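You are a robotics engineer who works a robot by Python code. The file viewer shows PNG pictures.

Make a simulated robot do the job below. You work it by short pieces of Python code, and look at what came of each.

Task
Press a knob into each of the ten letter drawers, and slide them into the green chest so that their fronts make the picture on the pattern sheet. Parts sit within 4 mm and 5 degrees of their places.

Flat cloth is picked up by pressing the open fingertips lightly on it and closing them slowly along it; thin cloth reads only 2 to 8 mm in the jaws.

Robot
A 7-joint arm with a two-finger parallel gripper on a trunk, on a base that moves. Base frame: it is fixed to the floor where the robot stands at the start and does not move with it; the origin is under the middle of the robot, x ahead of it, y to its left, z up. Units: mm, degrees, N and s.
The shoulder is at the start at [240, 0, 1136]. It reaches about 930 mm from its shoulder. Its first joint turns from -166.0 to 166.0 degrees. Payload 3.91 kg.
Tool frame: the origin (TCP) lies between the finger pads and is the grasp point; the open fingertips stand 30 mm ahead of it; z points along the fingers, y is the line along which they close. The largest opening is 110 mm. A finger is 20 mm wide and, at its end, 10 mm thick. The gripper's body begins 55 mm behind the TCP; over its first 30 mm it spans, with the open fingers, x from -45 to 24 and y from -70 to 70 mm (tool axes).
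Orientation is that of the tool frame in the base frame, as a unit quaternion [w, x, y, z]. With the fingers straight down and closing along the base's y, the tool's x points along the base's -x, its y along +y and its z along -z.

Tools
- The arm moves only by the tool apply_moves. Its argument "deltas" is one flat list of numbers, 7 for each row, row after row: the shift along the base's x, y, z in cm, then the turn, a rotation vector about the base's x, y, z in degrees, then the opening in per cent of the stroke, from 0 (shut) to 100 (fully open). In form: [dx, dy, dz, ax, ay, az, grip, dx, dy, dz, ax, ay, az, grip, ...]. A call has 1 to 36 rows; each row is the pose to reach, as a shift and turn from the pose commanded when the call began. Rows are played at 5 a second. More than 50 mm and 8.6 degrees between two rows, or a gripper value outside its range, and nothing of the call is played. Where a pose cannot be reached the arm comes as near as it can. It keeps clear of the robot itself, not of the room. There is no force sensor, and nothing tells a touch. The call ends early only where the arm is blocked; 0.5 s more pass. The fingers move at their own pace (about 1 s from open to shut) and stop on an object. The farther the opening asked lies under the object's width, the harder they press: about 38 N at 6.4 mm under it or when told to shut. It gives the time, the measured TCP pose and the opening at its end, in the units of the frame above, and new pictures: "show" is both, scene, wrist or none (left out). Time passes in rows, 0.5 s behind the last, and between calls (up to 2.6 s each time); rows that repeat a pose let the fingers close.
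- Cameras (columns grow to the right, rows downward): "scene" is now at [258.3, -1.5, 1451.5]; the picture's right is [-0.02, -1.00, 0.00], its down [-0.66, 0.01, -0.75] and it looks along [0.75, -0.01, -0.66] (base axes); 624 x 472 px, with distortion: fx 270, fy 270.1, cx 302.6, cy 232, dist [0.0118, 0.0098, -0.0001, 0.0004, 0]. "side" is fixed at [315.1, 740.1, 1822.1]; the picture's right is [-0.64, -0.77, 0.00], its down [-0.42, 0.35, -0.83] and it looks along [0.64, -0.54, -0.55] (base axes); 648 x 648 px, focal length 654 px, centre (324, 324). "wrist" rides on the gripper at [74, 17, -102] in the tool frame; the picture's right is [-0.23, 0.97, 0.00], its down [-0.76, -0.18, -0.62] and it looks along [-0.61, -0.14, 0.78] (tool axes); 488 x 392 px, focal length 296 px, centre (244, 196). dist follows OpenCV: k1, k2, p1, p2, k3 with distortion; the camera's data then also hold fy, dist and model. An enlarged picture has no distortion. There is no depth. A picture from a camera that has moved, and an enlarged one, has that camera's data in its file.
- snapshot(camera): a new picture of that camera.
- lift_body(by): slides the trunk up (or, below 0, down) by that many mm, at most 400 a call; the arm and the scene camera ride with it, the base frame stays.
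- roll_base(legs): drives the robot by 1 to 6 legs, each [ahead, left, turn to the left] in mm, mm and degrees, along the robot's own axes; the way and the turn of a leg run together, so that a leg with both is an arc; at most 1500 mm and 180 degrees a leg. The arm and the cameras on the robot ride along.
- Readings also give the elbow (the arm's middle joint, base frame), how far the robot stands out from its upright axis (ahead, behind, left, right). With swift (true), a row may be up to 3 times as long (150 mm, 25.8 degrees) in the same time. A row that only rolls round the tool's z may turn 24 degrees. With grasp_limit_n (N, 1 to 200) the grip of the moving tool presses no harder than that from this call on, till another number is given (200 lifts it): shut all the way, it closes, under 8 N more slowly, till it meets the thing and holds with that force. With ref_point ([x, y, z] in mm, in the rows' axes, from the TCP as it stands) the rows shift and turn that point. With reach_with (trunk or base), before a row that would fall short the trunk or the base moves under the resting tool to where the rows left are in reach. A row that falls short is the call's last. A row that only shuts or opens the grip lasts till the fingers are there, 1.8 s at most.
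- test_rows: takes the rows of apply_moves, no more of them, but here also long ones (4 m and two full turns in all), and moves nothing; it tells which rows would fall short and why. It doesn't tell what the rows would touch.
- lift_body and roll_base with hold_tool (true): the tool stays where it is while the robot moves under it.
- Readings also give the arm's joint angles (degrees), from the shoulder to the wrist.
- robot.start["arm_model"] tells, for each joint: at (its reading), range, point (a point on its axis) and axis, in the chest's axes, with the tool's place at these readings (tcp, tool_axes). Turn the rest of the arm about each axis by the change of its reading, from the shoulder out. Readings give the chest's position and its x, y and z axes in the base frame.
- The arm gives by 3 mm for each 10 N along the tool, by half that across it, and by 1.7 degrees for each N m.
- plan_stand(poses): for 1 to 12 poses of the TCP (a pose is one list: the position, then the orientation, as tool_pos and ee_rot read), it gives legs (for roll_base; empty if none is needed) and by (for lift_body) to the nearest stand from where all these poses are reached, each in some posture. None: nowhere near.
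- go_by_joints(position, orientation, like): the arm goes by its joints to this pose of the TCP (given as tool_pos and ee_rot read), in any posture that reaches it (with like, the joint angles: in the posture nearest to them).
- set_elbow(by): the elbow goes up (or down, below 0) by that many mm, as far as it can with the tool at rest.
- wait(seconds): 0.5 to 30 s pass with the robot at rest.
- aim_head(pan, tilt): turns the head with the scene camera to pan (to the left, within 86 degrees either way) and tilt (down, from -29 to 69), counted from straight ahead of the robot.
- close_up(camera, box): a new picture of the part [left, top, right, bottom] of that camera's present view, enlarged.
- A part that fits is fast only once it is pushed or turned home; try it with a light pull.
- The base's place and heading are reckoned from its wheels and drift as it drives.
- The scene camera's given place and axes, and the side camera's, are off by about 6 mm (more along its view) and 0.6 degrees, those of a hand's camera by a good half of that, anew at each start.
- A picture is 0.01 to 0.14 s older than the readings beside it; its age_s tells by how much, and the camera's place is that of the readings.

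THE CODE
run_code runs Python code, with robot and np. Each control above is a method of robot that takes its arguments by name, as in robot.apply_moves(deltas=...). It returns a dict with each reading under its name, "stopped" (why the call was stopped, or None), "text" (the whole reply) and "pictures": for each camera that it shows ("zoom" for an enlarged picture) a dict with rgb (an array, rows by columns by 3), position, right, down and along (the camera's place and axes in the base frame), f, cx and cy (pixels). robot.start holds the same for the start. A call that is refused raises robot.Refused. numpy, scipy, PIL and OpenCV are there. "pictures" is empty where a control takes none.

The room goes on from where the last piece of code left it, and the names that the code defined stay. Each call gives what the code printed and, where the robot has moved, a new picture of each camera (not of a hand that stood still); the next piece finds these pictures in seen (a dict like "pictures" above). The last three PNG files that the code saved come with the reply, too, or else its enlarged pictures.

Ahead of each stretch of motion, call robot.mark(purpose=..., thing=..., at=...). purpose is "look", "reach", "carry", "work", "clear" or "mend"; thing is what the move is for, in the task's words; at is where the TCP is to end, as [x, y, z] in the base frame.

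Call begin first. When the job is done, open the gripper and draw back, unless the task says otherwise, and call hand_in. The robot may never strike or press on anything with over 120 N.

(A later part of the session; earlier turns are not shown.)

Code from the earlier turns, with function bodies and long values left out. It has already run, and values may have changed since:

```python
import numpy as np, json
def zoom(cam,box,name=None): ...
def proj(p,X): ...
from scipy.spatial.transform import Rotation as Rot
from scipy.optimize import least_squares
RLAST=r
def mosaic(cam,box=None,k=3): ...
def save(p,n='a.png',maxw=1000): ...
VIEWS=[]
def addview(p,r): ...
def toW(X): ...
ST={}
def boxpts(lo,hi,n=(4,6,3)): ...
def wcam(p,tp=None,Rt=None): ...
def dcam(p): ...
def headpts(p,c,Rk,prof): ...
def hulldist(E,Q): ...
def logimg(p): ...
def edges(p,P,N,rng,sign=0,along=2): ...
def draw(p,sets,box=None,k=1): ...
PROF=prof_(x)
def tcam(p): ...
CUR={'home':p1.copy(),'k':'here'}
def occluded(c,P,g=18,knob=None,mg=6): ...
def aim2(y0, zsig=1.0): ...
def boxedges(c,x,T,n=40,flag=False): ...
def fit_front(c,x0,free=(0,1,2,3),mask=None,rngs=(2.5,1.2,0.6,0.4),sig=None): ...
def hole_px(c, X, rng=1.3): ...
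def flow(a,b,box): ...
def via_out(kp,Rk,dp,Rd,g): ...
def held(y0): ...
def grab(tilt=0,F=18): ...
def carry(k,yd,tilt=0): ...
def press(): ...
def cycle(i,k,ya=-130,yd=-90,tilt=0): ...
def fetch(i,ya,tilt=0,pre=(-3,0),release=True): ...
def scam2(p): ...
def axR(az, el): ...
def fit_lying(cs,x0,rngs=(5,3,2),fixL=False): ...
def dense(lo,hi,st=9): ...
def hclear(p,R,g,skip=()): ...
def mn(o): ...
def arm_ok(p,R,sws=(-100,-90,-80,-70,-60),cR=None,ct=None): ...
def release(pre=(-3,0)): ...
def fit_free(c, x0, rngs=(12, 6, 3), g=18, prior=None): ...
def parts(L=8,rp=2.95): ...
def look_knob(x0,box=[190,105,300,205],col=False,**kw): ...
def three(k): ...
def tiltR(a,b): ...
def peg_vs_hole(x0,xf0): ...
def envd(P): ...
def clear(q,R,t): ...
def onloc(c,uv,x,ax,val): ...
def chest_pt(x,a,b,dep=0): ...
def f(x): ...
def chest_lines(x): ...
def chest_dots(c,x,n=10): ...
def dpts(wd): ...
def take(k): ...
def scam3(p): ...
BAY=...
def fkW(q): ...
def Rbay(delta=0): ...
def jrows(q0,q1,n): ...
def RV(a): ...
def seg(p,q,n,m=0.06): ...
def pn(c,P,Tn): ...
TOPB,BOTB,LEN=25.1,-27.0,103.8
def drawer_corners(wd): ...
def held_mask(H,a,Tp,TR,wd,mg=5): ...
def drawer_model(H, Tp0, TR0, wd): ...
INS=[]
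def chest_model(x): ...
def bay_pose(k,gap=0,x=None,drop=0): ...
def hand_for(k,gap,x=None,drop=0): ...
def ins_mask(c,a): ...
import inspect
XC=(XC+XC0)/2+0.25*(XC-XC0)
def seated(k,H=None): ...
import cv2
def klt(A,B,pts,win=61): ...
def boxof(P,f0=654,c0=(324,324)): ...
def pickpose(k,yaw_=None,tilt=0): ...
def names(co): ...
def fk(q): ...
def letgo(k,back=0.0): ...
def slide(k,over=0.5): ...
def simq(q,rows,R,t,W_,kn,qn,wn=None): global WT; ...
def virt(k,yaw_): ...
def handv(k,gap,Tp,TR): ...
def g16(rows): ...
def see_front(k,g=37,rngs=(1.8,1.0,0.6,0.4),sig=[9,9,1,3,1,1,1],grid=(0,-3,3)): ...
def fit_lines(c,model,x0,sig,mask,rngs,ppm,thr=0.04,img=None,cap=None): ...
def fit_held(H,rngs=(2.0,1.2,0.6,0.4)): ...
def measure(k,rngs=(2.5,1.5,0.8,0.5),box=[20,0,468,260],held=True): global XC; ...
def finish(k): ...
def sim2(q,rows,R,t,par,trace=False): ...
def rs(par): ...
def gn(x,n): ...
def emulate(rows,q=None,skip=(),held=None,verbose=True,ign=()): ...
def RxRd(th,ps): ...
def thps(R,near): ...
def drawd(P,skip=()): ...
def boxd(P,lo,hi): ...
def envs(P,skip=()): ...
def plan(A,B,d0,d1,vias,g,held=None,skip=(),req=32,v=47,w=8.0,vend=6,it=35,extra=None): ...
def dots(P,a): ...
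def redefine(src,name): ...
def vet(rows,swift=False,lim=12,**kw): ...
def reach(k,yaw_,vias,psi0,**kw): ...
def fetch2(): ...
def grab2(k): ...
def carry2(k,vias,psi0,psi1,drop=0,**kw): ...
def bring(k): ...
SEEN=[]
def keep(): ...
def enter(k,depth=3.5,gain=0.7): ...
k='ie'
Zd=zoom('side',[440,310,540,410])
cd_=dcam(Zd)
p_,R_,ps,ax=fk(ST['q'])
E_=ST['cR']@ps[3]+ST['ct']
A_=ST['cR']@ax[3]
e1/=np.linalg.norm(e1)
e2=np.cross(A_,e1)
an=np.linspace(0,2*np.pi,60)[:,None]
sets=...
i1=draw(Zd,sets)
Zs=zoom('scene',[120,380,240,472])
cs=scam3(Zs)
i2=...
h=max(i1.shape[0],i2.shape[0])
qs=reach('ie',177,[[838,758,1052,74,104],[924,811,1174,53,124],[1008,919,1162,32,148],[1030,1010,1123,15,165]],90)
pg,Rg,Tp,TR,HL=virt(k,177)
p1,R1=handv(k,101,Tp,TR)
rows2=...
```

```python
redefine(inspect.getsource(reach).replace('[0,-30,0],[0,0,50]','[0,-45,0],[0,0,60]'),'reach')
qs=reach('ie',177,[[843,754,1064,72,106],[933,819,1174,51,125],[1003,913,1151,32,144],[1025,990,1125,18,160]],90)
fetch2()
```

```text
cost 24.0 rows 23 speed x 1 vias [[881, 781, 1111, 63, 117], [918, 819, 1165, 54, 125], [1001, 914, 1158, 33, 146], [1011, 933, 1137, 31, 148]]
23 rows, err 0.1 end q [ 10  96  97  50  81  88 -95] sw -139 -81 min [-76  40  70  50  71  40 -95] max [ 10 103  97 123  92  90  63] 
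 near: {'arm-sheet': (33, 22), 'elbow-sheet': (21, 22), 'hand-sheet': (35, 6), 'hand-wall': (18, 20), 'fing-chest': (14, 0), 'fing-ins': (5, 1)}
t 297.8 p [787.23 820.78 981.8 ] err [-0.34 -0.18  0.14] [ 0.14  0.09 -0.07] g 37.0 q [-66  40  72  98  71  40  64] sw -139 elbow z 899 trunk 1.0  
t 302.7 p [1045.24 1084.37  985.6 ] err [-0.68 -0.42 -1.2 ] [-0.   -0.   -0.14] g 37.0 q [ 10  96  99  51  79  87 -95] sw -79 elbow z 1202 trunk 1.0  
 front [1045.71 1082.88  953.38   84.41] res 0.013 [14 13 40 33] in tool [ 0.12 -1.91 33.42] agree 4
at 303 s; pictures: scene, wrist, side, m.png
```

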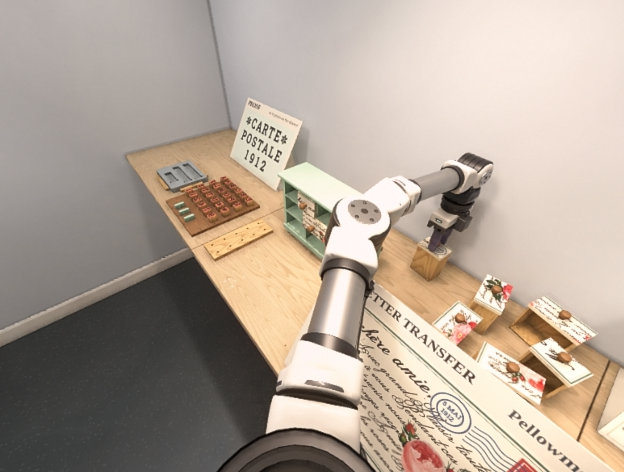

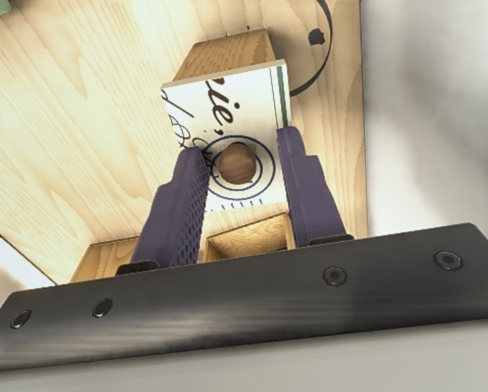

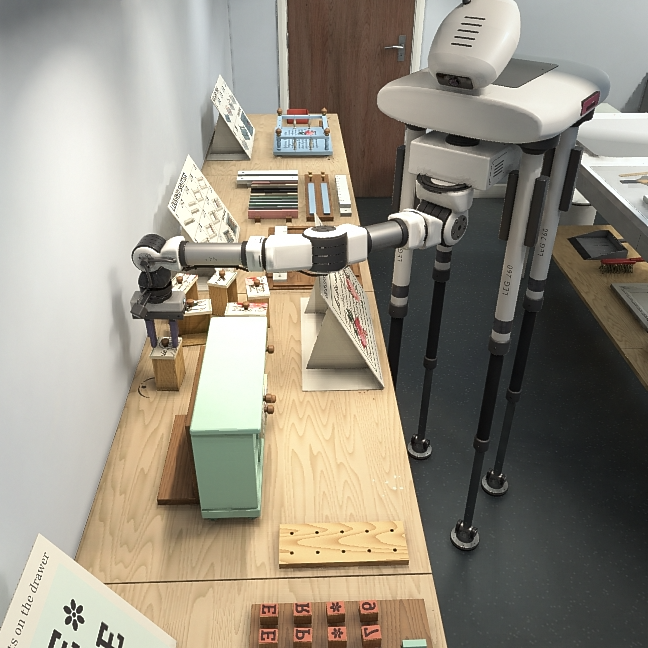

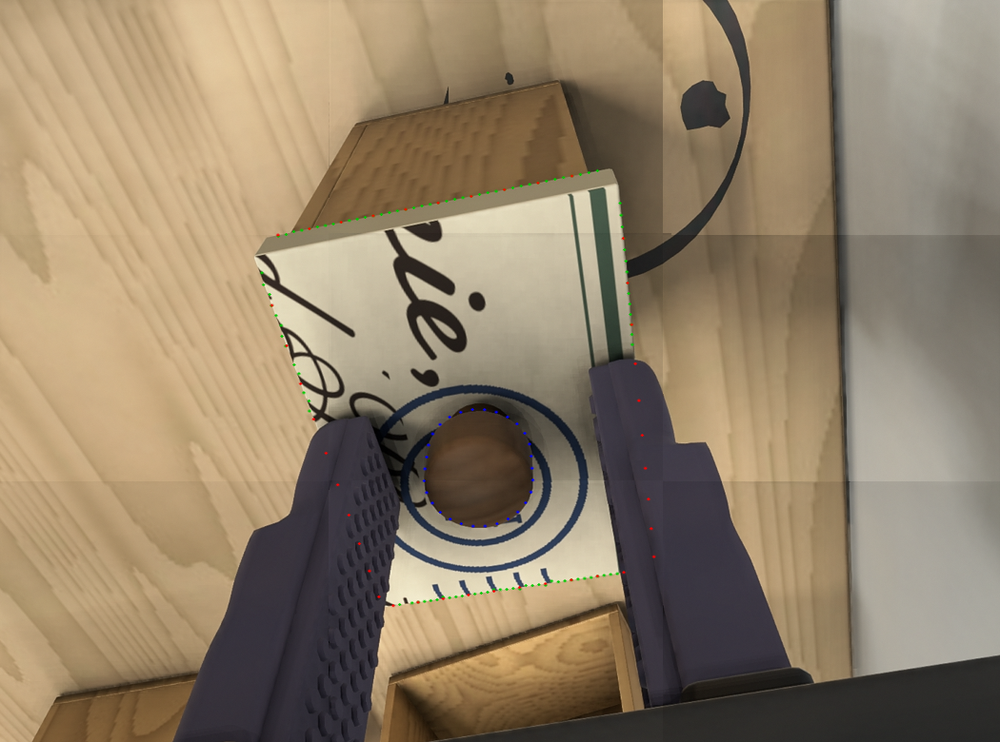

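```python
k='ie';grab2(k)
carry2(k,[[1032,961,1129,25,178],[1046,822,1221,51,179],[951,706,1211,69,181],[868,661,1092,83,182]],177,183,drop=-0.3)
```

```text
t 303.6 p [1046.44 1083.02  985.1 ] err [ 0.42 -0.25 -1.68] [ 0.11  0.03 -0.14] g 16.6 q [ 10  96  99  51  79  87 -95] sw -79 elbow z 1203 trunk 1.0  
t 304.6 p [1045.2  1083.73  998.2 ] err [-0.82  0.46 -0.58] [ 0.11  0.03 -0.14] g 16.6 q [ 10  97  99  51  79  88 -95] sw -79 elbow z 1208 trunk 1.0  
 front [1045.46 1082.89  966.14   84.47] res 0.024 [19 15 40 10] in tool [ 0.54 -0.4  32.65] agree 1
 cost 22.3 rows 21 speed x 1 vias [[1036, 871, 1176, 39, 178], [1027, 764, 1225, 57, 179], [933, 701, 1191, 68, 180], [869, 664, 1100, 82, 182]]
21 rows, err 0.2 end q [-86  42  78 115  71  46 -40] sw -79 -137 min [ -93   42   59   51   70   46 -120] max [ 10 106  98 138  87  89 -40] 
 near: {'elbow-sheet': (37, 0), 'hand-wall': (20, 0), 'held-sheet': (32, 11), 'held-chest': (0, 20), 'held-table': (21, 0), 'held-ins': (5, 20), 'arm-self': (27, 14)}
[[1046, 1083, 1008], [1044, 1044, 1059], [1041, 967, 1113], [1036, 887, 1162], [1026, 803, 1204], [974, 730, 1203], [911, 689, 1155], [869, 675, 1100], [840, 687, 1061], [827, 708, 1043], [827, 719, 1043]]
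10 rows, err 0.3 end q [-69  45  75 110  79  35 -46] sw -137 -135 min [-86  42  75 110  72  35 -46] max [-69  45  78 115  79  45 -40] 
 near: {'fing-chest': (6, 9), 'fing-ins': (14, 9)}
at 305 s; pictures: scene, wrist, side, m.png
```

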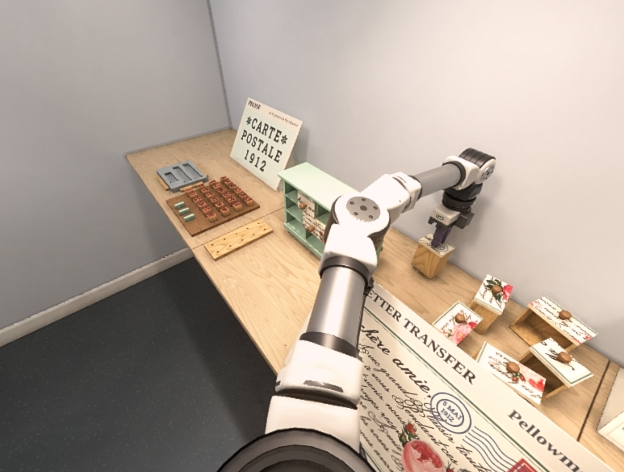

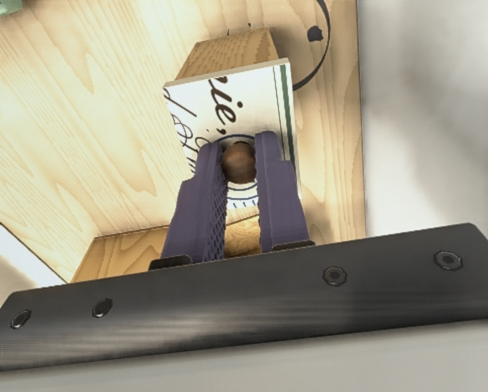

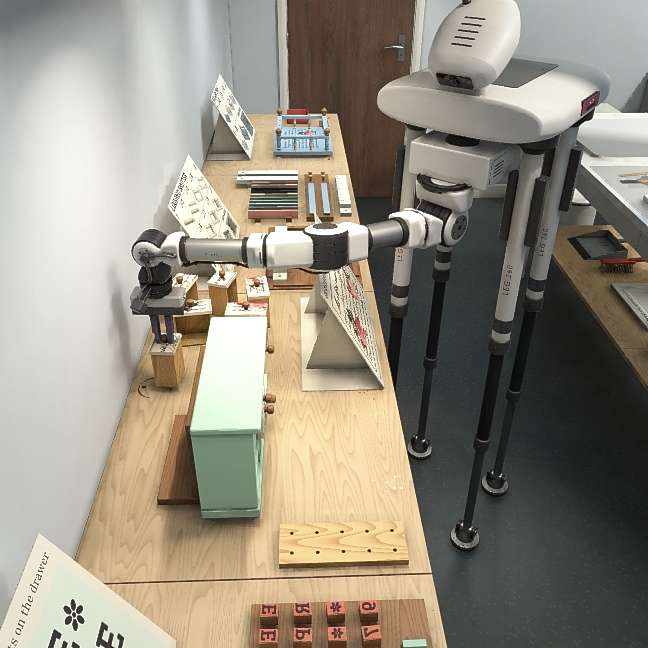

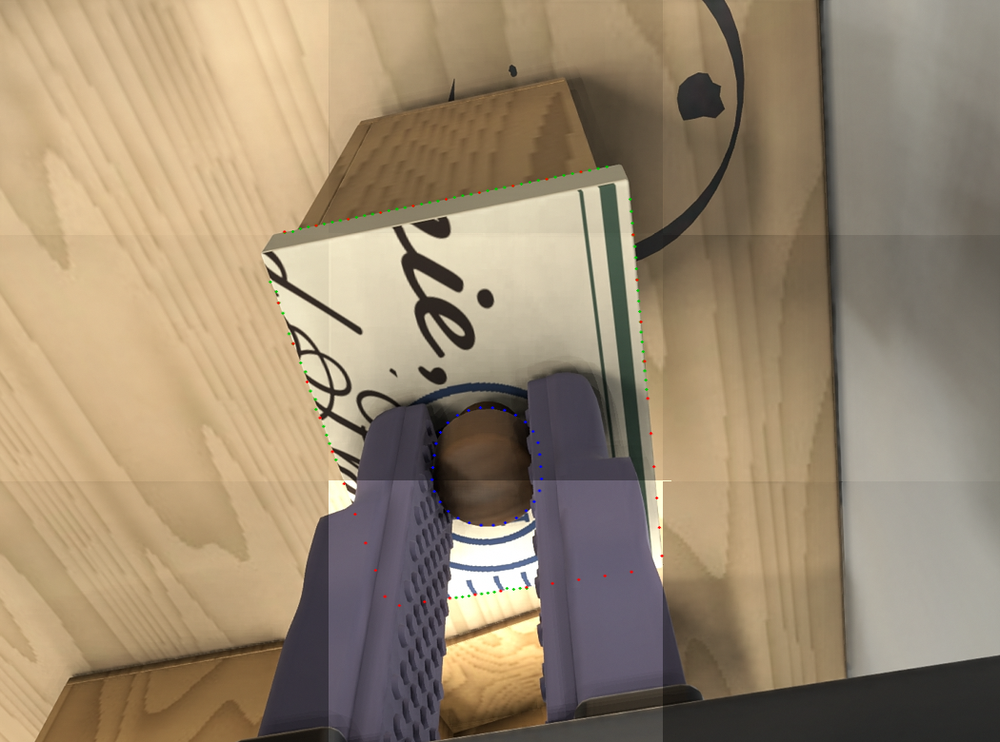

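```python
bring(k)
```

```text
t 309.0 p [ 827.31  718.98 1042.3 ] err [ 0.72 -0.4  -0.24] [-0.05  0.12  0.17] g 16.6 q [-86  39  76 116  74  48 -41] sw -140 elbow z 894 trunk 1.0  
 held [-0.06  0.13  0.23  0.1  -0.   -0.01] med 0.09 {'b010': (30, -0.0), 'b201': (26, -0.0), 'b211': (27, 0.1), 'f001': (9, -0.0), 'f010': (30, 0.0), 'f101': (16, -0.2), 'f111': (16, 0.1)}
 chest [788.3  860.92 893.48  -0.19   0.34   0.1 ] sd [0.54 1.51 0.94] med 0.12 23 
 back off: up 1.12 left 0.84 gap 4.4 | front up 1.27 left 0.82 out 100.0 | ang [ 0.01  0.09 -0.  ]
at 309 s; pictures: scene, wrist, side, m.png
```

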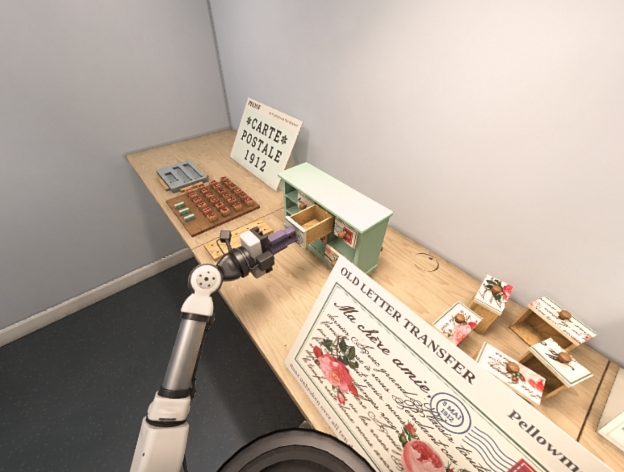

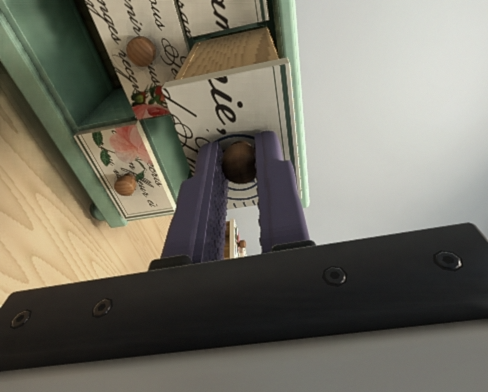

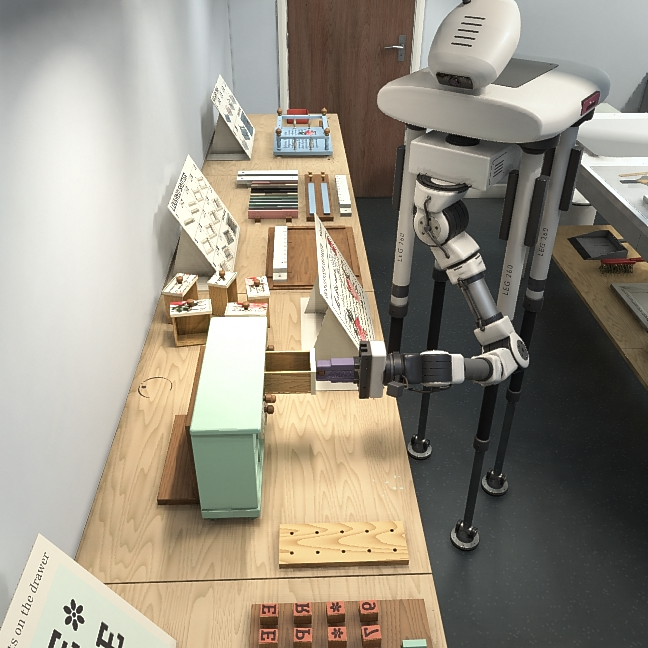

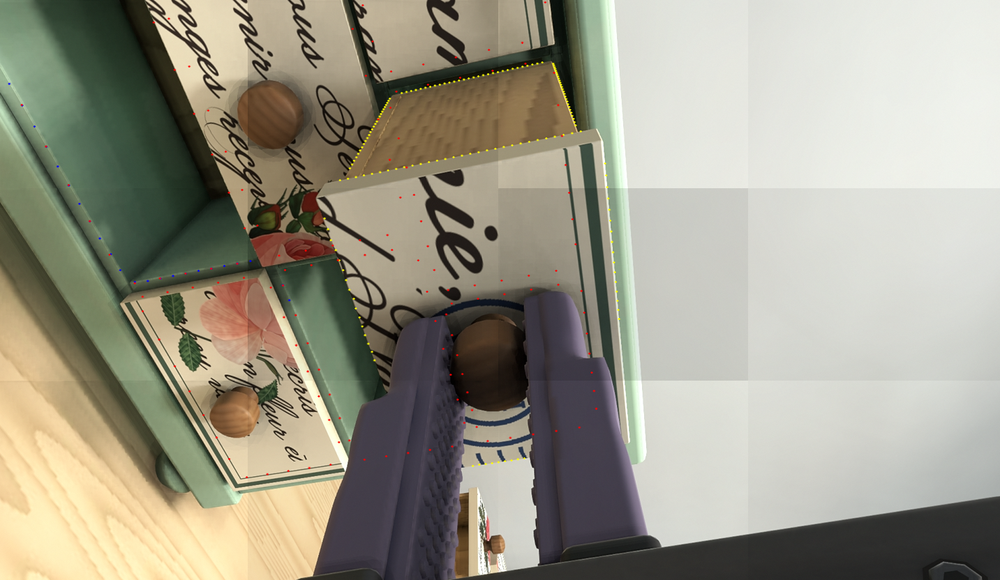

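```python
Z1=addview(zoom('wrist',[178,10,288,80]),RLAST);c=wcam(Z1,ST['cp'],ST['cRot'])
a,row=BAY[k];x=XC;Rc=RV([x[6],x[7],x[3]])
def chestpts(P,x=None):
    x=XC if x is None else x;return (np.array(P,float)-[0,0,90])@RV([x[6],x[7],x[3]]).T+x[:3]+[0,0,90]
l_,r_,lo,hi=a-39+x[4]/2,a+39-x[4]/2,120,180-x[5]
L=np.concatenate([seg(p,q,30,0)[0] for p,q in (([l_,0,lo],[l_,0,hi]),([l_,0,lo],[r_,0,lo]),([l_,0,hi],[r_,0,hi]))])
im=(255*(Z1['rgb']/255.)**0.6).astype(np.uint8);Z2=dict(Z1,rgb=im)
save(np.concatenate([draw(Z2,[],k=2),draw(Z2,[(proj(c,chestpts(L)),(255,0,0))],k=2)],0),'m.png');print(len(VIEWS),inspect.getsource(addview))
```

```text
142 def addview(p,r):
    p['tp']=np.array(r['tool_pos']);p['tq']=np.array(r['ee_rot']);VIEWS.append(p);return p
at 309 s; pictures: m.png
```

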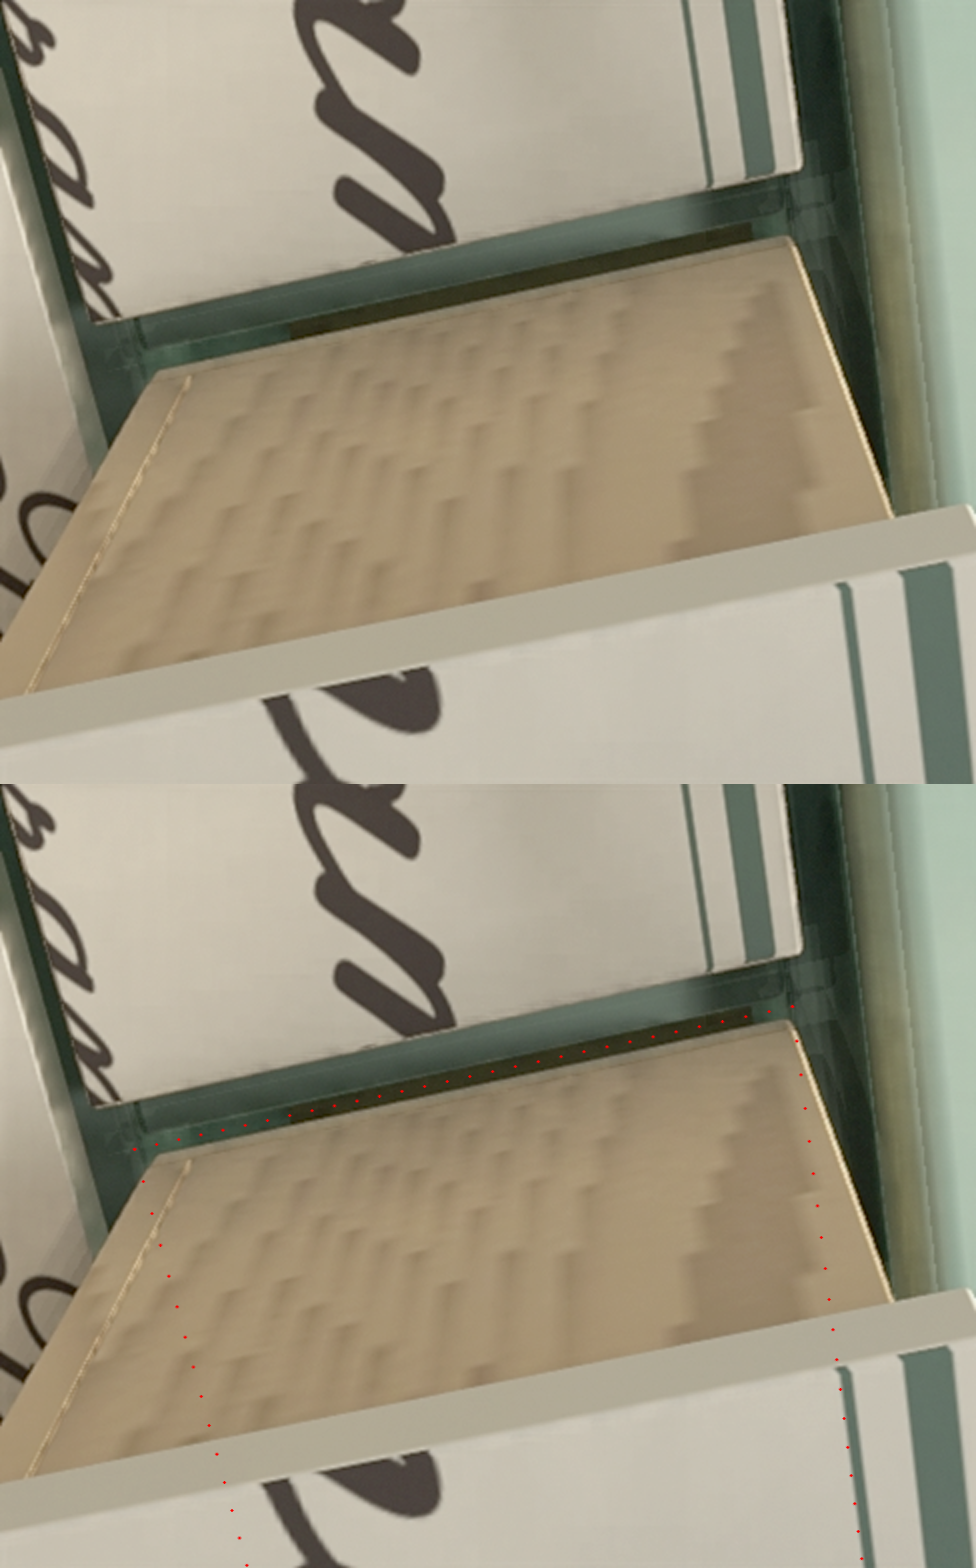

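```python
for i,v_ in enumerate(VIEWS):
    if i>=112: print(i,np.round(toW(v_['tp'])).astype(int),v_['rgb'].shape[:2],end=' | ')
save(CUR['img'],'m.png')
```

```text
112 [ 887 1104  997] (780, 1050) | 113 [ 887  748 1241] (390, 1464) | 114 [ 906  707 1043] (858, 1320) | 115 [ 903  721 1042] (832, 1433) | 116 [ 903  728 1040] (832, 1433) | 117 [ 905  819 1041] (832, 1433) | 118 [ 905  819 1041] (832, 1433) | 119 [ 905  819 1041] (832, 1433) | 120 [743 699 986] (780, 1050) | 121 [743 698 999] (780, 1050) | 122 [ 747  719 1041] (832, 1433) | 123 [ 749  729 1040] (832, 1433) | 124 [ 748  820 1041] (832, 1433) | 125 [656 738 984] (780, 1050) | 126 [656 738 984] (780, 1050) | 127 [654 738 997] (780, 1050) | 128 [892 721 922] (832, 1433) | 129 [892 721 922] (832, 1433) | 130 [891 728 920] (832, 1433) | 131 [891 819 920] (832, 1433) | 132 [1030  943  985] (780, 1050) | 133 [1030  943  985] (780, 1050) | 134 [1030  941  998] (780, 1050) | 135 [785 719 982] (832, 1433) | 136 [787 727 980] (832, 1433) | 137 [787 819 981] (832, 1433) | 138 [1045 1084  986] (780, 1050) | 139 [1045 1084  998] (780, 1050) | 140 [ 827  719 1042] (832, 1433) | 141 [ 827  719 1042] (392, 488) |
at 309 s; pictures: m.png
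```

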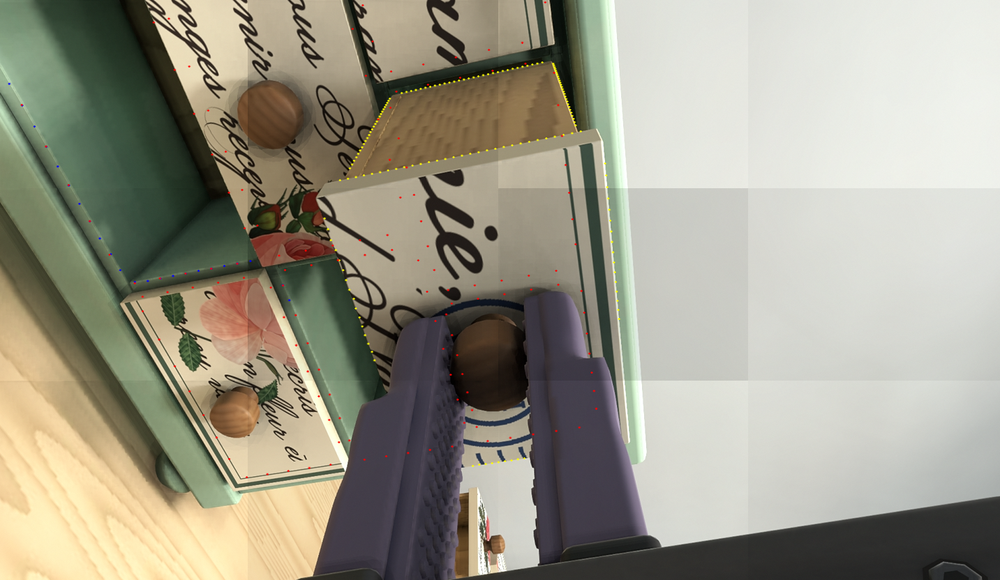

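```python
OFFD={'25c':[np.array([-1.4,0.0,0.5]),np.array([.5,.5,.5])],'here':[np.array([-1.4,0.3,0.7]),np.array([.5,.5,.5])],'ecris':[np.array([-1.4,0.3,0.6]),np.array([.5,.5,.5])],'pend':[np.array([-1.4,0.1,0.4]),np.array([.5,.4,.5])]}
def fit_chest(H,c,x0,ins,heldmask,rngs=(2.5,1.5,0.8,0.5),dist=270,learn=False,sig=[3,3,3,0.3,0.05,0.05,0.2,0.2],thr=0.04):
    ppm=H['f']/dist;ks=[k_ for k_,_ in ins];h,w=H['rgb'].shape[:2]
    y0=np.concatenate([x0]+[OFFD[k_][0] for k_ in ks]);sg=np.concatenate([sig]+[OFFD[k_][1] for k_ in ks]);y=y0.copy()
    FE=[]
    for j,(k_,wd) in enumerate(ins):
        c_,Rd=bay_pose(k_,0,x0);cam=Rd.T@(c['position']-c_)
        for nrm,half,p,q in (([1,0,0],28.5,[28.5,-wd/2,0],[28.5,wd/2,0]),([-1,0,0],28.5,[-28.5,-wd/2,0],[-28.5,wd/2,0]),([0,1,0],wd/2,[-28.5,wd/2,0],[28.5,wd/2,0]),([0,-1,0],wd/2,[-28.5,-wd/2,0],[28.5,-wd/2,0])):
            if cam@nrm<half-2: P,Tn=seg(p,q,16);FE.append((j,k_,P,Tn,np.tile(nrm,(16,1))))
    def model(y):
        P,Tn,lab=chest_model(y[:8]);Ps,Ts,Os=[P],[Tn],[0*P];B={k_:bay_pose(k_,0,y[:8]) for k_ in ks}
        for j,k_,Pf,Tf,Nf in FE:
            c_,Rd=B[k_];Ps.append((Pf+y[8+3*j:11+3*j])@Rd.T+c_);Ts.append(Tf@Rd.T);Os.append(Nf@Rd.T);lab=lab+['F'+k_]*len(Pf)
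        return np.concatenate(Ps),np.concatenate(Ts),np.concatenate(Os),np.array(lab)
    for rng in rngs:
        P,Tn,O,lab=model(y);a,n=pn(c,P,Tn);isf=np.abs(O).sum(1)>0
        flip=np.where(isf&(((proj(c,P+O)-a)*n).sum(1)<0),-1,1)[:,None];n=n*flip
        ok=(a[:,0]>8)&(a[:,1]>8)&(a[:,0]<w-8)&(a[:,1]<h-8)&~heldmask(a)
        for j,(k_,wd) in enumerate(ins):
            c_,Rd=bay_pose(k_,0,y[:8]);c_=c_+Rd@y[8+3*j:11+3*j]
            ok&=isf|(hulldist(a,proj(c,boxpts([-28.5,-wd/2,0],[28.5,wd/2,-8.2],(2,2,2))@Rd.T+c_))>max(1.0,rng)*ppm+1)
            ok&=hulldist(a,np.r_[headpts(c,c_,Rd,PROF),proj(c,c_[None])])>8
        idx=np.where(ok)[0];rr=max(2,rng*ppm);E,g=edges(c,a[idx],n[idx],rr,along=0.6*ppm);m_=isf[idx]
        if m_.any(): E[m_],g[m_]=edges(c,a[idx[m_]],n[idx[m_]],rr,sign=-1,along=0.6*ppm)
        good=g>np.where(m_,0.12,thr);idx=idx[good];E=E[good];sc=max(0.6,rng*ppm*0.3)
        def res(y):
            P,Tn,_,_=model(y);a,n=pn(c,P[idx],Tn[idx]);return ((E-a)*n).sum(1)
        def f(y):
            r=res(y);return np.r_[np.sign(r)*sc*np.sqrt(np.log1p((r/sc)**2))/1.5,(y-y0)/sg]
        s_=least_squares(f,y,x_scale=np.minimum(sg,1),max_nfev=25);y=s_.x
    r=res(y);sd=np.sqrt(np.diag(np.linalg.inv(s_.jac.T@s_.jac)));lab=lab[idx]
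    offs={k_:(y[8+3*j:11+3*j],sd[8+3*j:11+3*j]) for j,k_ in enumerate(ks)}
    if learn:
        for k_,(m,s) in offs.items(): OFFD[k_]=[m.copy(),np.maximum(s,0.15)]
    print('  fit',np.round(y[[0,1,2,3,6,7]],2),'sd',np.round(sd[:3],2),'med',round(np.median(np.abs(r)),2),'bare',int((~isf[idx]).sum()),{k_:(int((lab=='F'+k_).sum()),np.round(offs[k_][0],1).tolist()) for k_ in ks})
    return y[:8],r,E,sd,proj(c,model(y)[0][ok])
ims=[]
Hs,cp_,R_,x_,Tp_,TR_,wd_,ins_=SEEN[0]
for i,ins,hd in ((122,[('25c',75)],(np.array([-.1,-.3,33.2]),np.diag([1.,-1,-1]),75)),(135,ins_,(Tp_,TR_,wd_)),(136,ins_,(Tp_,TR_,wd_))):
    Hv=VIEWS[i];logimg(Hv);c=wcam(Hv)
    x,r,E,sd,M_=fit_chest(Hv,c,np.r_[787.5,861.3,893.5,-.1,5.92,5.05,.25,.1],ins,lambda a:held_mask(Hv,a,*hd,mg=7),learn=True);ims.append(draw(Hv,[(M_,(255,0,0)),(E,(0,0,255))]))
Hv=CUR['H'];c=wcam(Hv,ST['cp'],ST['cRot'])
x,r,E,sd,M_=fit_chest(Hv,c,np.r_[787.5,861.3,893.5,-.1,5.92,5.05,.25,.1],INS,lambda a:held_mask(Hv,a,CUR['Tp'],CUR['TR'],CUR['wd'],mg=5),rngs=(2,1.2,0.7,0.5));ims.append(draw(Hv,[(M_,(255,0,0)),(E,(0,0,255))]))
save(np.concatenate([ims[1],ims[3]],0),'m.png')
```

```text
fit [787.21 861.2  891.72  -0.22   0.12   0.18] sd [0.08 0.14 0.08] med 0.16 bare 215 {'25c': (10, [-1.1, -0.0, 0.4])}
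  fit [786.03 860.36 892.89  -0.18   0.16   0.24] sd [0.12 0.13 0.06] med 0.21 bare 139 {'25c': (6, [-1.0, -0.0, 0.3]), 'here': (27, [-0.9, 0.8, 0.8]), 'ecris': (29, [-1.3, 0.2, 0.6])}
  fit [787.22 860.85 892.4   -0.16   0.16   0.24] sd [0.11 0.13 0.06] med 0.23 bare 130 {'25c': (6, [-0.9, -0.0, 0.2]), 'here': (27, [-0.8, 0.8, 0.7]), 'ecris': (29, [-1.3, 0.2, 0.6])}
  fit [788.63 861.57 893.27   0.09   0.2    0.21] sd [0.17 0.51 0.22] med 0.19 bare 34 {'25c': (0, [-0.9, -0.0, 0.2]), 'here': (22, [-0.8, 0.7, 0.8]), 'ecris': (27, [-1.3, 0.2, 0.5]), 'pend': (21, [-1.1, 0.3, 0.2])}
at 309 s; pictures: m.png
```

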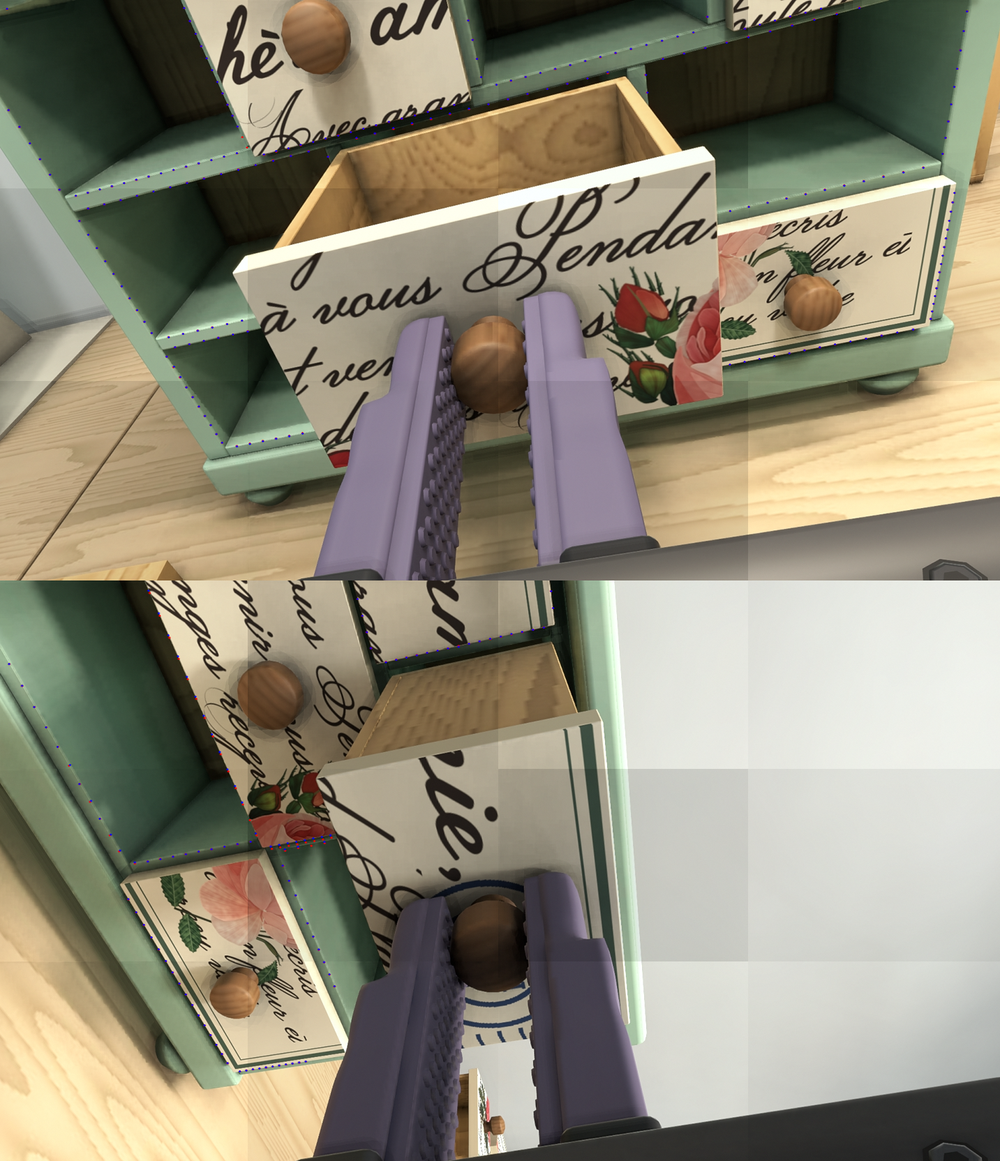

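```python
def rel(k):
    c_,Rd=bay_pose(k,0);R=ST['cRot'];Rh=R@CUR['TR'];ph=ST['cp']+R@CUR['Tp'];back=Rd.T@(ph+Rh@[0,0,-LEN]-c_);front=Rd.T@(ph-c_);ang=np.degrees(Rot.from_matrix(Rd.T@Rh).as_rotvec())
    CUR.update(back=back,front=front,ang=ang);print(' back off: up %.2f left %.2f gap %.1f | front up %.2f left %.2f out %.1f | ang'%(back[0],back[1],back[2]+8.2,*front),ang)
def measure(k,rngs=(2.2,1.3,0.8,0.5),box=[20,0,468,260],held=True):
    global XC
    H=addview(mosaic('wrist',box,3.2),RLAST);logimg(H);R=ST['cRot'];CUR['H']=H
    Tp,TR,s1,e=fit_held(H) if held else (CUR['Tp'],CUR['TR'],[],0);c=wcam(H,ST['cp'],R)
    x,r,E,sd,M_=fit_chest(H,c,XC,INS,lambda a:held_mask(H,a,Tp,TR,CUR['wd']),rngs)
    CUR['Tp'],CUR['TR']=Tp,TR;XC=x.copy();rel(k)
    CUR.update(ok=e<0.5 and np.median(np.abs(r))<0.5 and sd[[0,2]].max()<0.6,img=draw(H,s1+[(M_,(255,0,0)),(E,(0,0,255))]))
def seated(k):
    H=addview(mosaic('wrist',[20,0,468,260],3.2),RLAST);logimg(H);R=ST['cRot'];Tp,TR=CUR['Tp'],CUR['TR'];c=wcam(H,ST['cp'],R)
    fr=proj(tcam(H),drawer_corners(CUR['wd'])[0]@TR.T+Tp);x0=XC.copy();x0[1]+=1.0;x0[2]-=0.7
    x,r,E,sd,M_=fit_chest(H,c,x0,INS,lambda a:occluded(H,a)|(hulldist(a,fr)<8),(1.8,1.2,0.8,0.5),dist=190)
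    c_,Rd=bay_pose(k,0,x);front=Rd.T@(ST['cp']+R@Tp-c_);print(' seated: up %.2f left %.2f out %.2f'%tuple(front))
    OFFD[k]=[np.array([-1.1,np.clip(front[1],-.7,.7),0.5]),np.array([.4,.5,.5])]
    CUR['img']=draw(H,[(M_,(255,0,0)),(E,(0,0,255))]);return x,front
def closeview(k,box=None):
    c0=wcam(CUR['H'],ST['cp'],ST['cRot']);a,row=BAY[k];hw=39 if row==2 else 52;x=XC
    l_,r_,lo,hi=a-hw+x[4]/2,a+hw-x[4]/2,60*row,60*row+60-x[5]
    L=chestpts(np.concatenate([seg(p,q,24,0)[0] for p,q in (([l_,0,lo],[l_,0,hi]),([l_,0,lo],[r_,0,lo]),([l_,0,hi],[r_,0,hi]),([r_,0,lo],[r_,0,hi]))]))
    Z=addview(mosaic('wrist',box or [150,10,330,100],5.5),RLAST);Z=dict(Z,rgb=(255*(Z['rgb']/255.)**0.65).astype(np.uint8))
    return draw(Z,[(proj(wcam(Z,ST['cp'],ST['cRot']),L),(255,0,0))])
XC=np.r_[787.75,861.2,893.35,-0.1,5.92,5.05,0.22,0.15];rel(k)
ok=enter(k,gain=0.85);print(ok)
i2=closeview(k);i1=np.array(CUR['img']);i1=cv2.resize(i1,(i2.shape[1],i1.shape[0]*i2.shape[1]//i1.shape[1]),interpolation=cv2.INTER_AREA)
save(np.concatenate([i1,i2],0),'m.png')
```

```text
back off: up 1.26 left 0.35 gap 4.9 | front up 1.19 left 0.49 out 100.5 | ang [-0.08 -0.04  0.05]
t 309.9 p [ 827.1   727.05 1040.9 ] err [ 0.04 -0.68 -0.67] [-0.02  0.08  0.1 ] g 16.6 q [-85  39  76 115  75  47 -41] sw -140 elbow z 893 trunk 1.0  
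  fit [788.79 862.23 893.32   0.1    0.17   0.25] sd [0.17 0.49 0.21] med 0.2 bare 34 {'25c': (0, [-0.9, -0.0, 0.2]), 'here': (22, [-0.8, 0.7, 0.8]), 'ecris': (27, [-1.3, 0.2, 0.5]), 'pend': (21, [-1.1, 0.3, 0.1])}
 back off: up 0.29 left 1.19 gap -2.3 | front up 0.18 left 1.58 out 93.3 | ang [-0.21 -0.06  0.11]
 chest shift [ 1.04  1.03 -0.03]
True
at 310 s; pictures: scene, wrist, side, m.png
```

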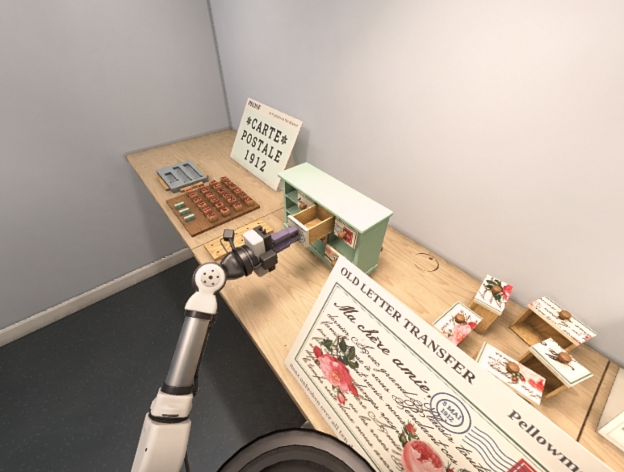

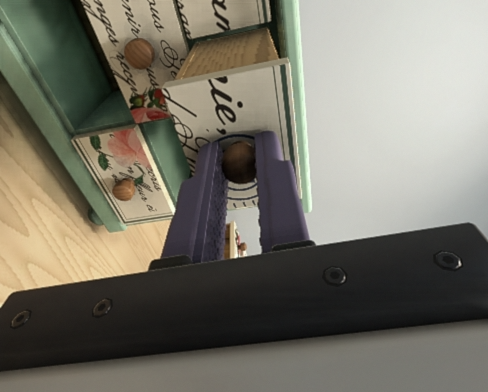

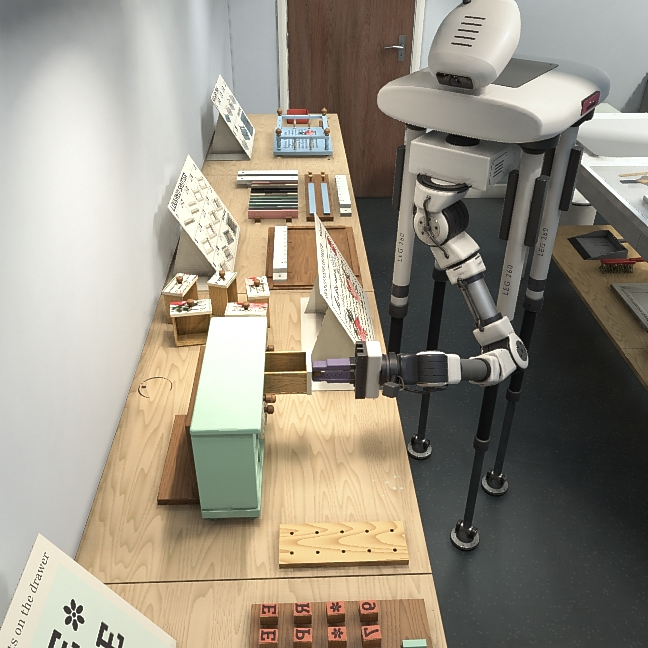

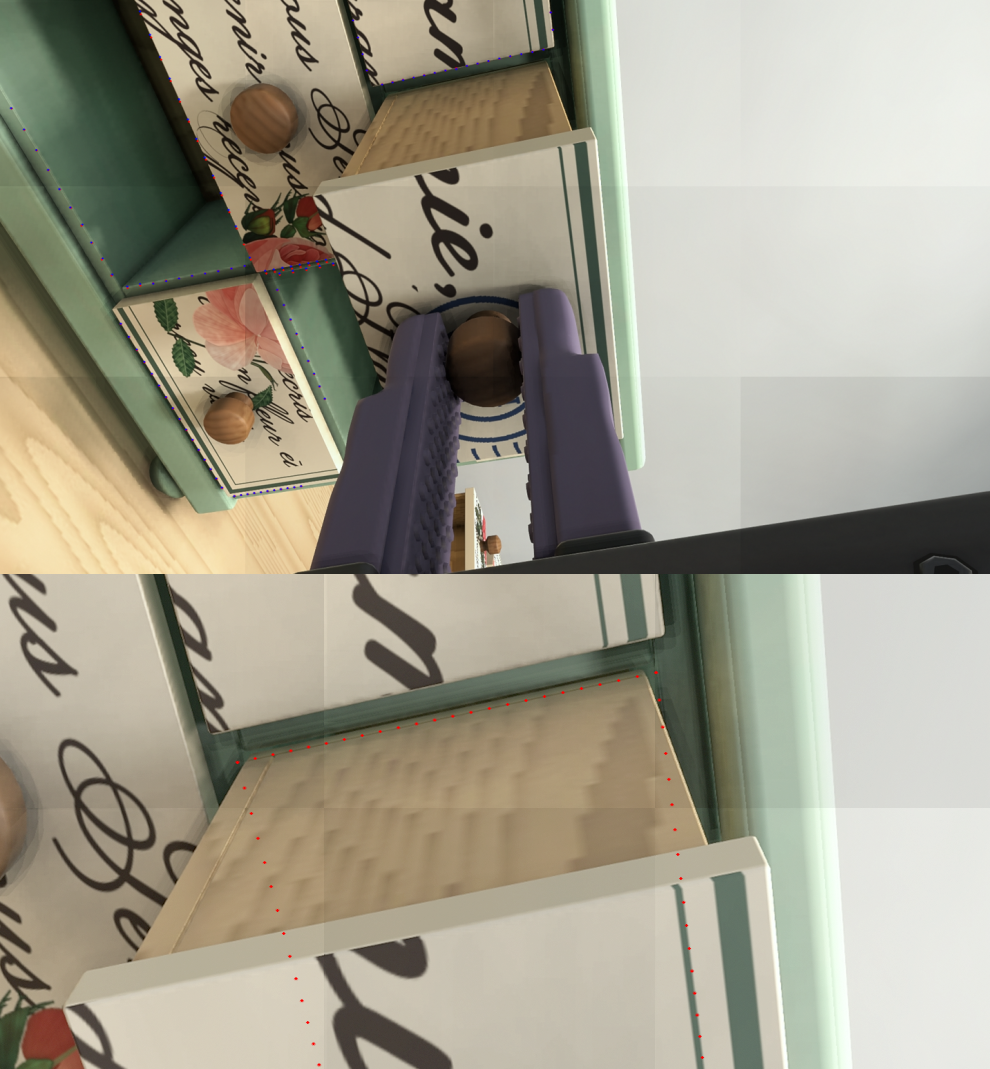

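```python
XC=np.r_[787.85,861.8,893.3,-0.05,5.92,5.05,0.2,0.18];rel(k)
slide(k);seated(k);save(CUR['img'],'m.png')
```

```text
back off: up 0.26 left 0.18 gap -2.8 | front up 0.22 left 0.29 out 92.8 | ang [-0.06 -0.03  0.04]
 stroke {('fing', 'chest'): 5, ('fing', 'ins'): 21}
t 312.1 p [ 827.18  819.11 1040.  ] err [-0.28 -1.87 -0.5 ] [0.01 0.05 0.04] g 16.6 q [-70  43  75 110  81  36 -46] sw -136 elbow z 914 trunk 1.0  
  fit [787.47 862.56 892.85  -0.13   0.15   0.17] sd [0.29 0.32 0.16] med 0.08 bare 16 {'25c': (0, [-0.9, -0.0, 0.2]), 'here': (10, [-0.8, 0.8, 0.7]), 'ecris': (3, [-1.3, 0.2, 0.6]), 'pend': (17, [-1.3, 0.2, 0.2])}
 seated: up -0.76 left -0.40 out 0.25
at 312 s; pictures: scene, wrist, side, m.png
```

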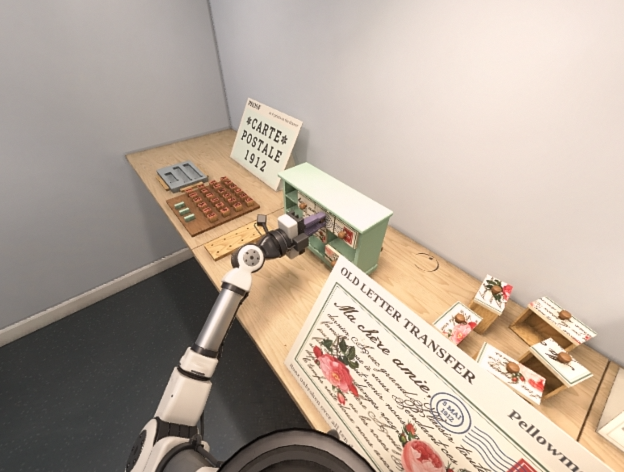

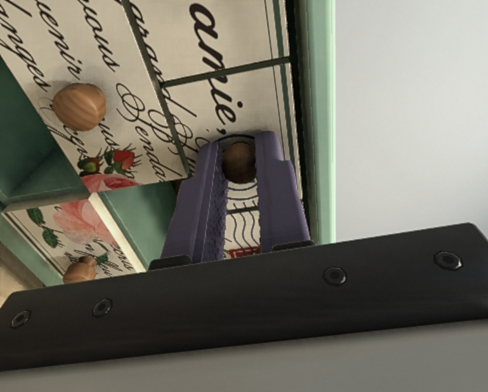

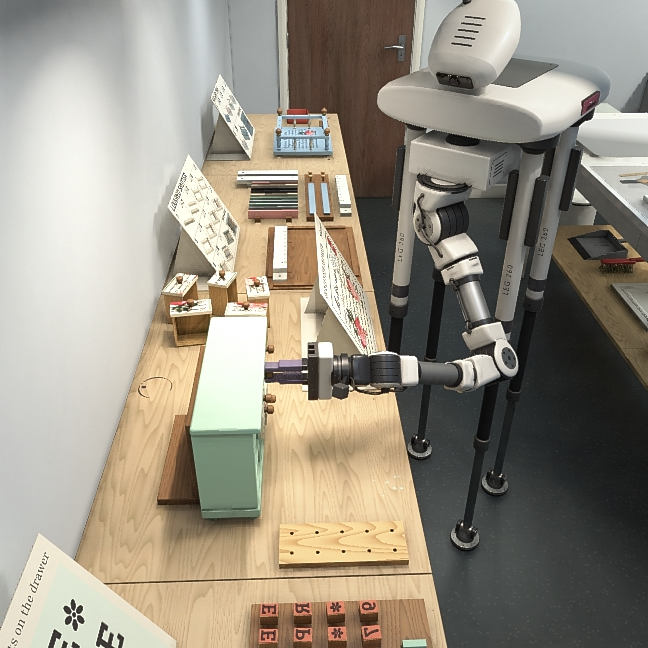

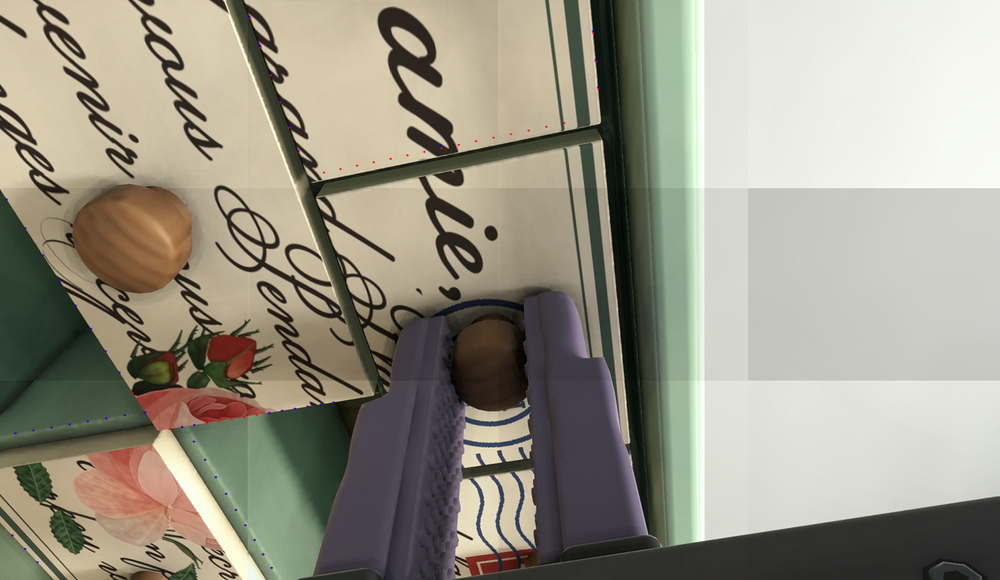

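```python
OFFD['here']=[np.array([-1.0,0.0,0.6]),np.array([.3,.7,.5])]
k='fam'
qs=reach(k,184,[[860,760,1110,70,183],[950,810,1200,50,183],[1080,900,1190,28,184],[1180,1000,1110,10,184]],183)
print(np.round([r[0] for r in CUR['next'][1]]).astype(int).tolist())
pg,Rg,Tp,TR,HL=virt(k,184);p1,R1=handv(k,101,Tp,TR)
rows2,_=plan((pg+[0,0,12],Rg,184),(p1,R1,86),[0,0,40],[0,-25,0],[[1170,980,1160,15,170],[1020,820,1250,42,140],[830,700,1180,65,112],[710,660,1030,84,92]],16,held=HL,skip=(k,))
_=emulate(rows2,q=qs[-1],held=HL,skip=(k,))
save(CUR['img'],'m.png')
```

```text
cost 20.9 rows 20 speed x 1 vias [[942, 769, 1152, 58, 182], [990, 819, 1170, 47, 182], [1072, 889, 1126, 31, 183], [1079, 896, 1125, 31, 183]]
20 rows, err 0.2 end q [  13   95   93   74   84   88 -128] sw -137 -84 min [ -77   43   66   74   80   37 -134] max [ 13 102  93 132  96  90 -46] 
 near: {'arm-sheet': (34, 19), 'elbow-sheet': (22, 19), 'hand-sheet': (29, 7), 'fing-sheet': (37, 6), 'fing-chest': (5, 0), 'fing-ins': (7, 1)}
[[828, 812, 1041], [834, 791, 1047], [857, 779, 1069], [884, 775, 1095], [912, 775, 1120], [941, 782, 1144], [973, 802, 1160], [1006, 833, 1157], [1039, 861, 1143], [1071, 889, 1127], [1100, 920, 1112], [1129, 951, 1096], [1156, 980, 1080], [1178, 1005, 1064], [1197, 1025, 1048], [1210, 1039, 1031], [1216, 1046, 1014], [1218, 1048, 999], [1218, 1048, 990], [1218, 1048, 987]]
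 cost 29.4 rows 25 speed x 1 vias [[1134, 995, 1137, 21, 168], [991, 779, 1282, 52, 137], [870, 696, 1191, 64, 120], [737, 651, 1032, 83, 95]]
25 rows, err 0.2 end q [-62  41  51  80  67  62  76] sw -84 -147 min [ -79   41   51   74   66   62 -128] max [ 13 104  92 127  88  90  76] 
 near: {'elbow-sheet': (33, 0), 'held-chest': (0, 24), 'held-table': (21, 0), 'held-drawers': (31, 4), 'held-ins': (4, 23)}
at 312 s; pictures: scene, wrist, side, m.png
```

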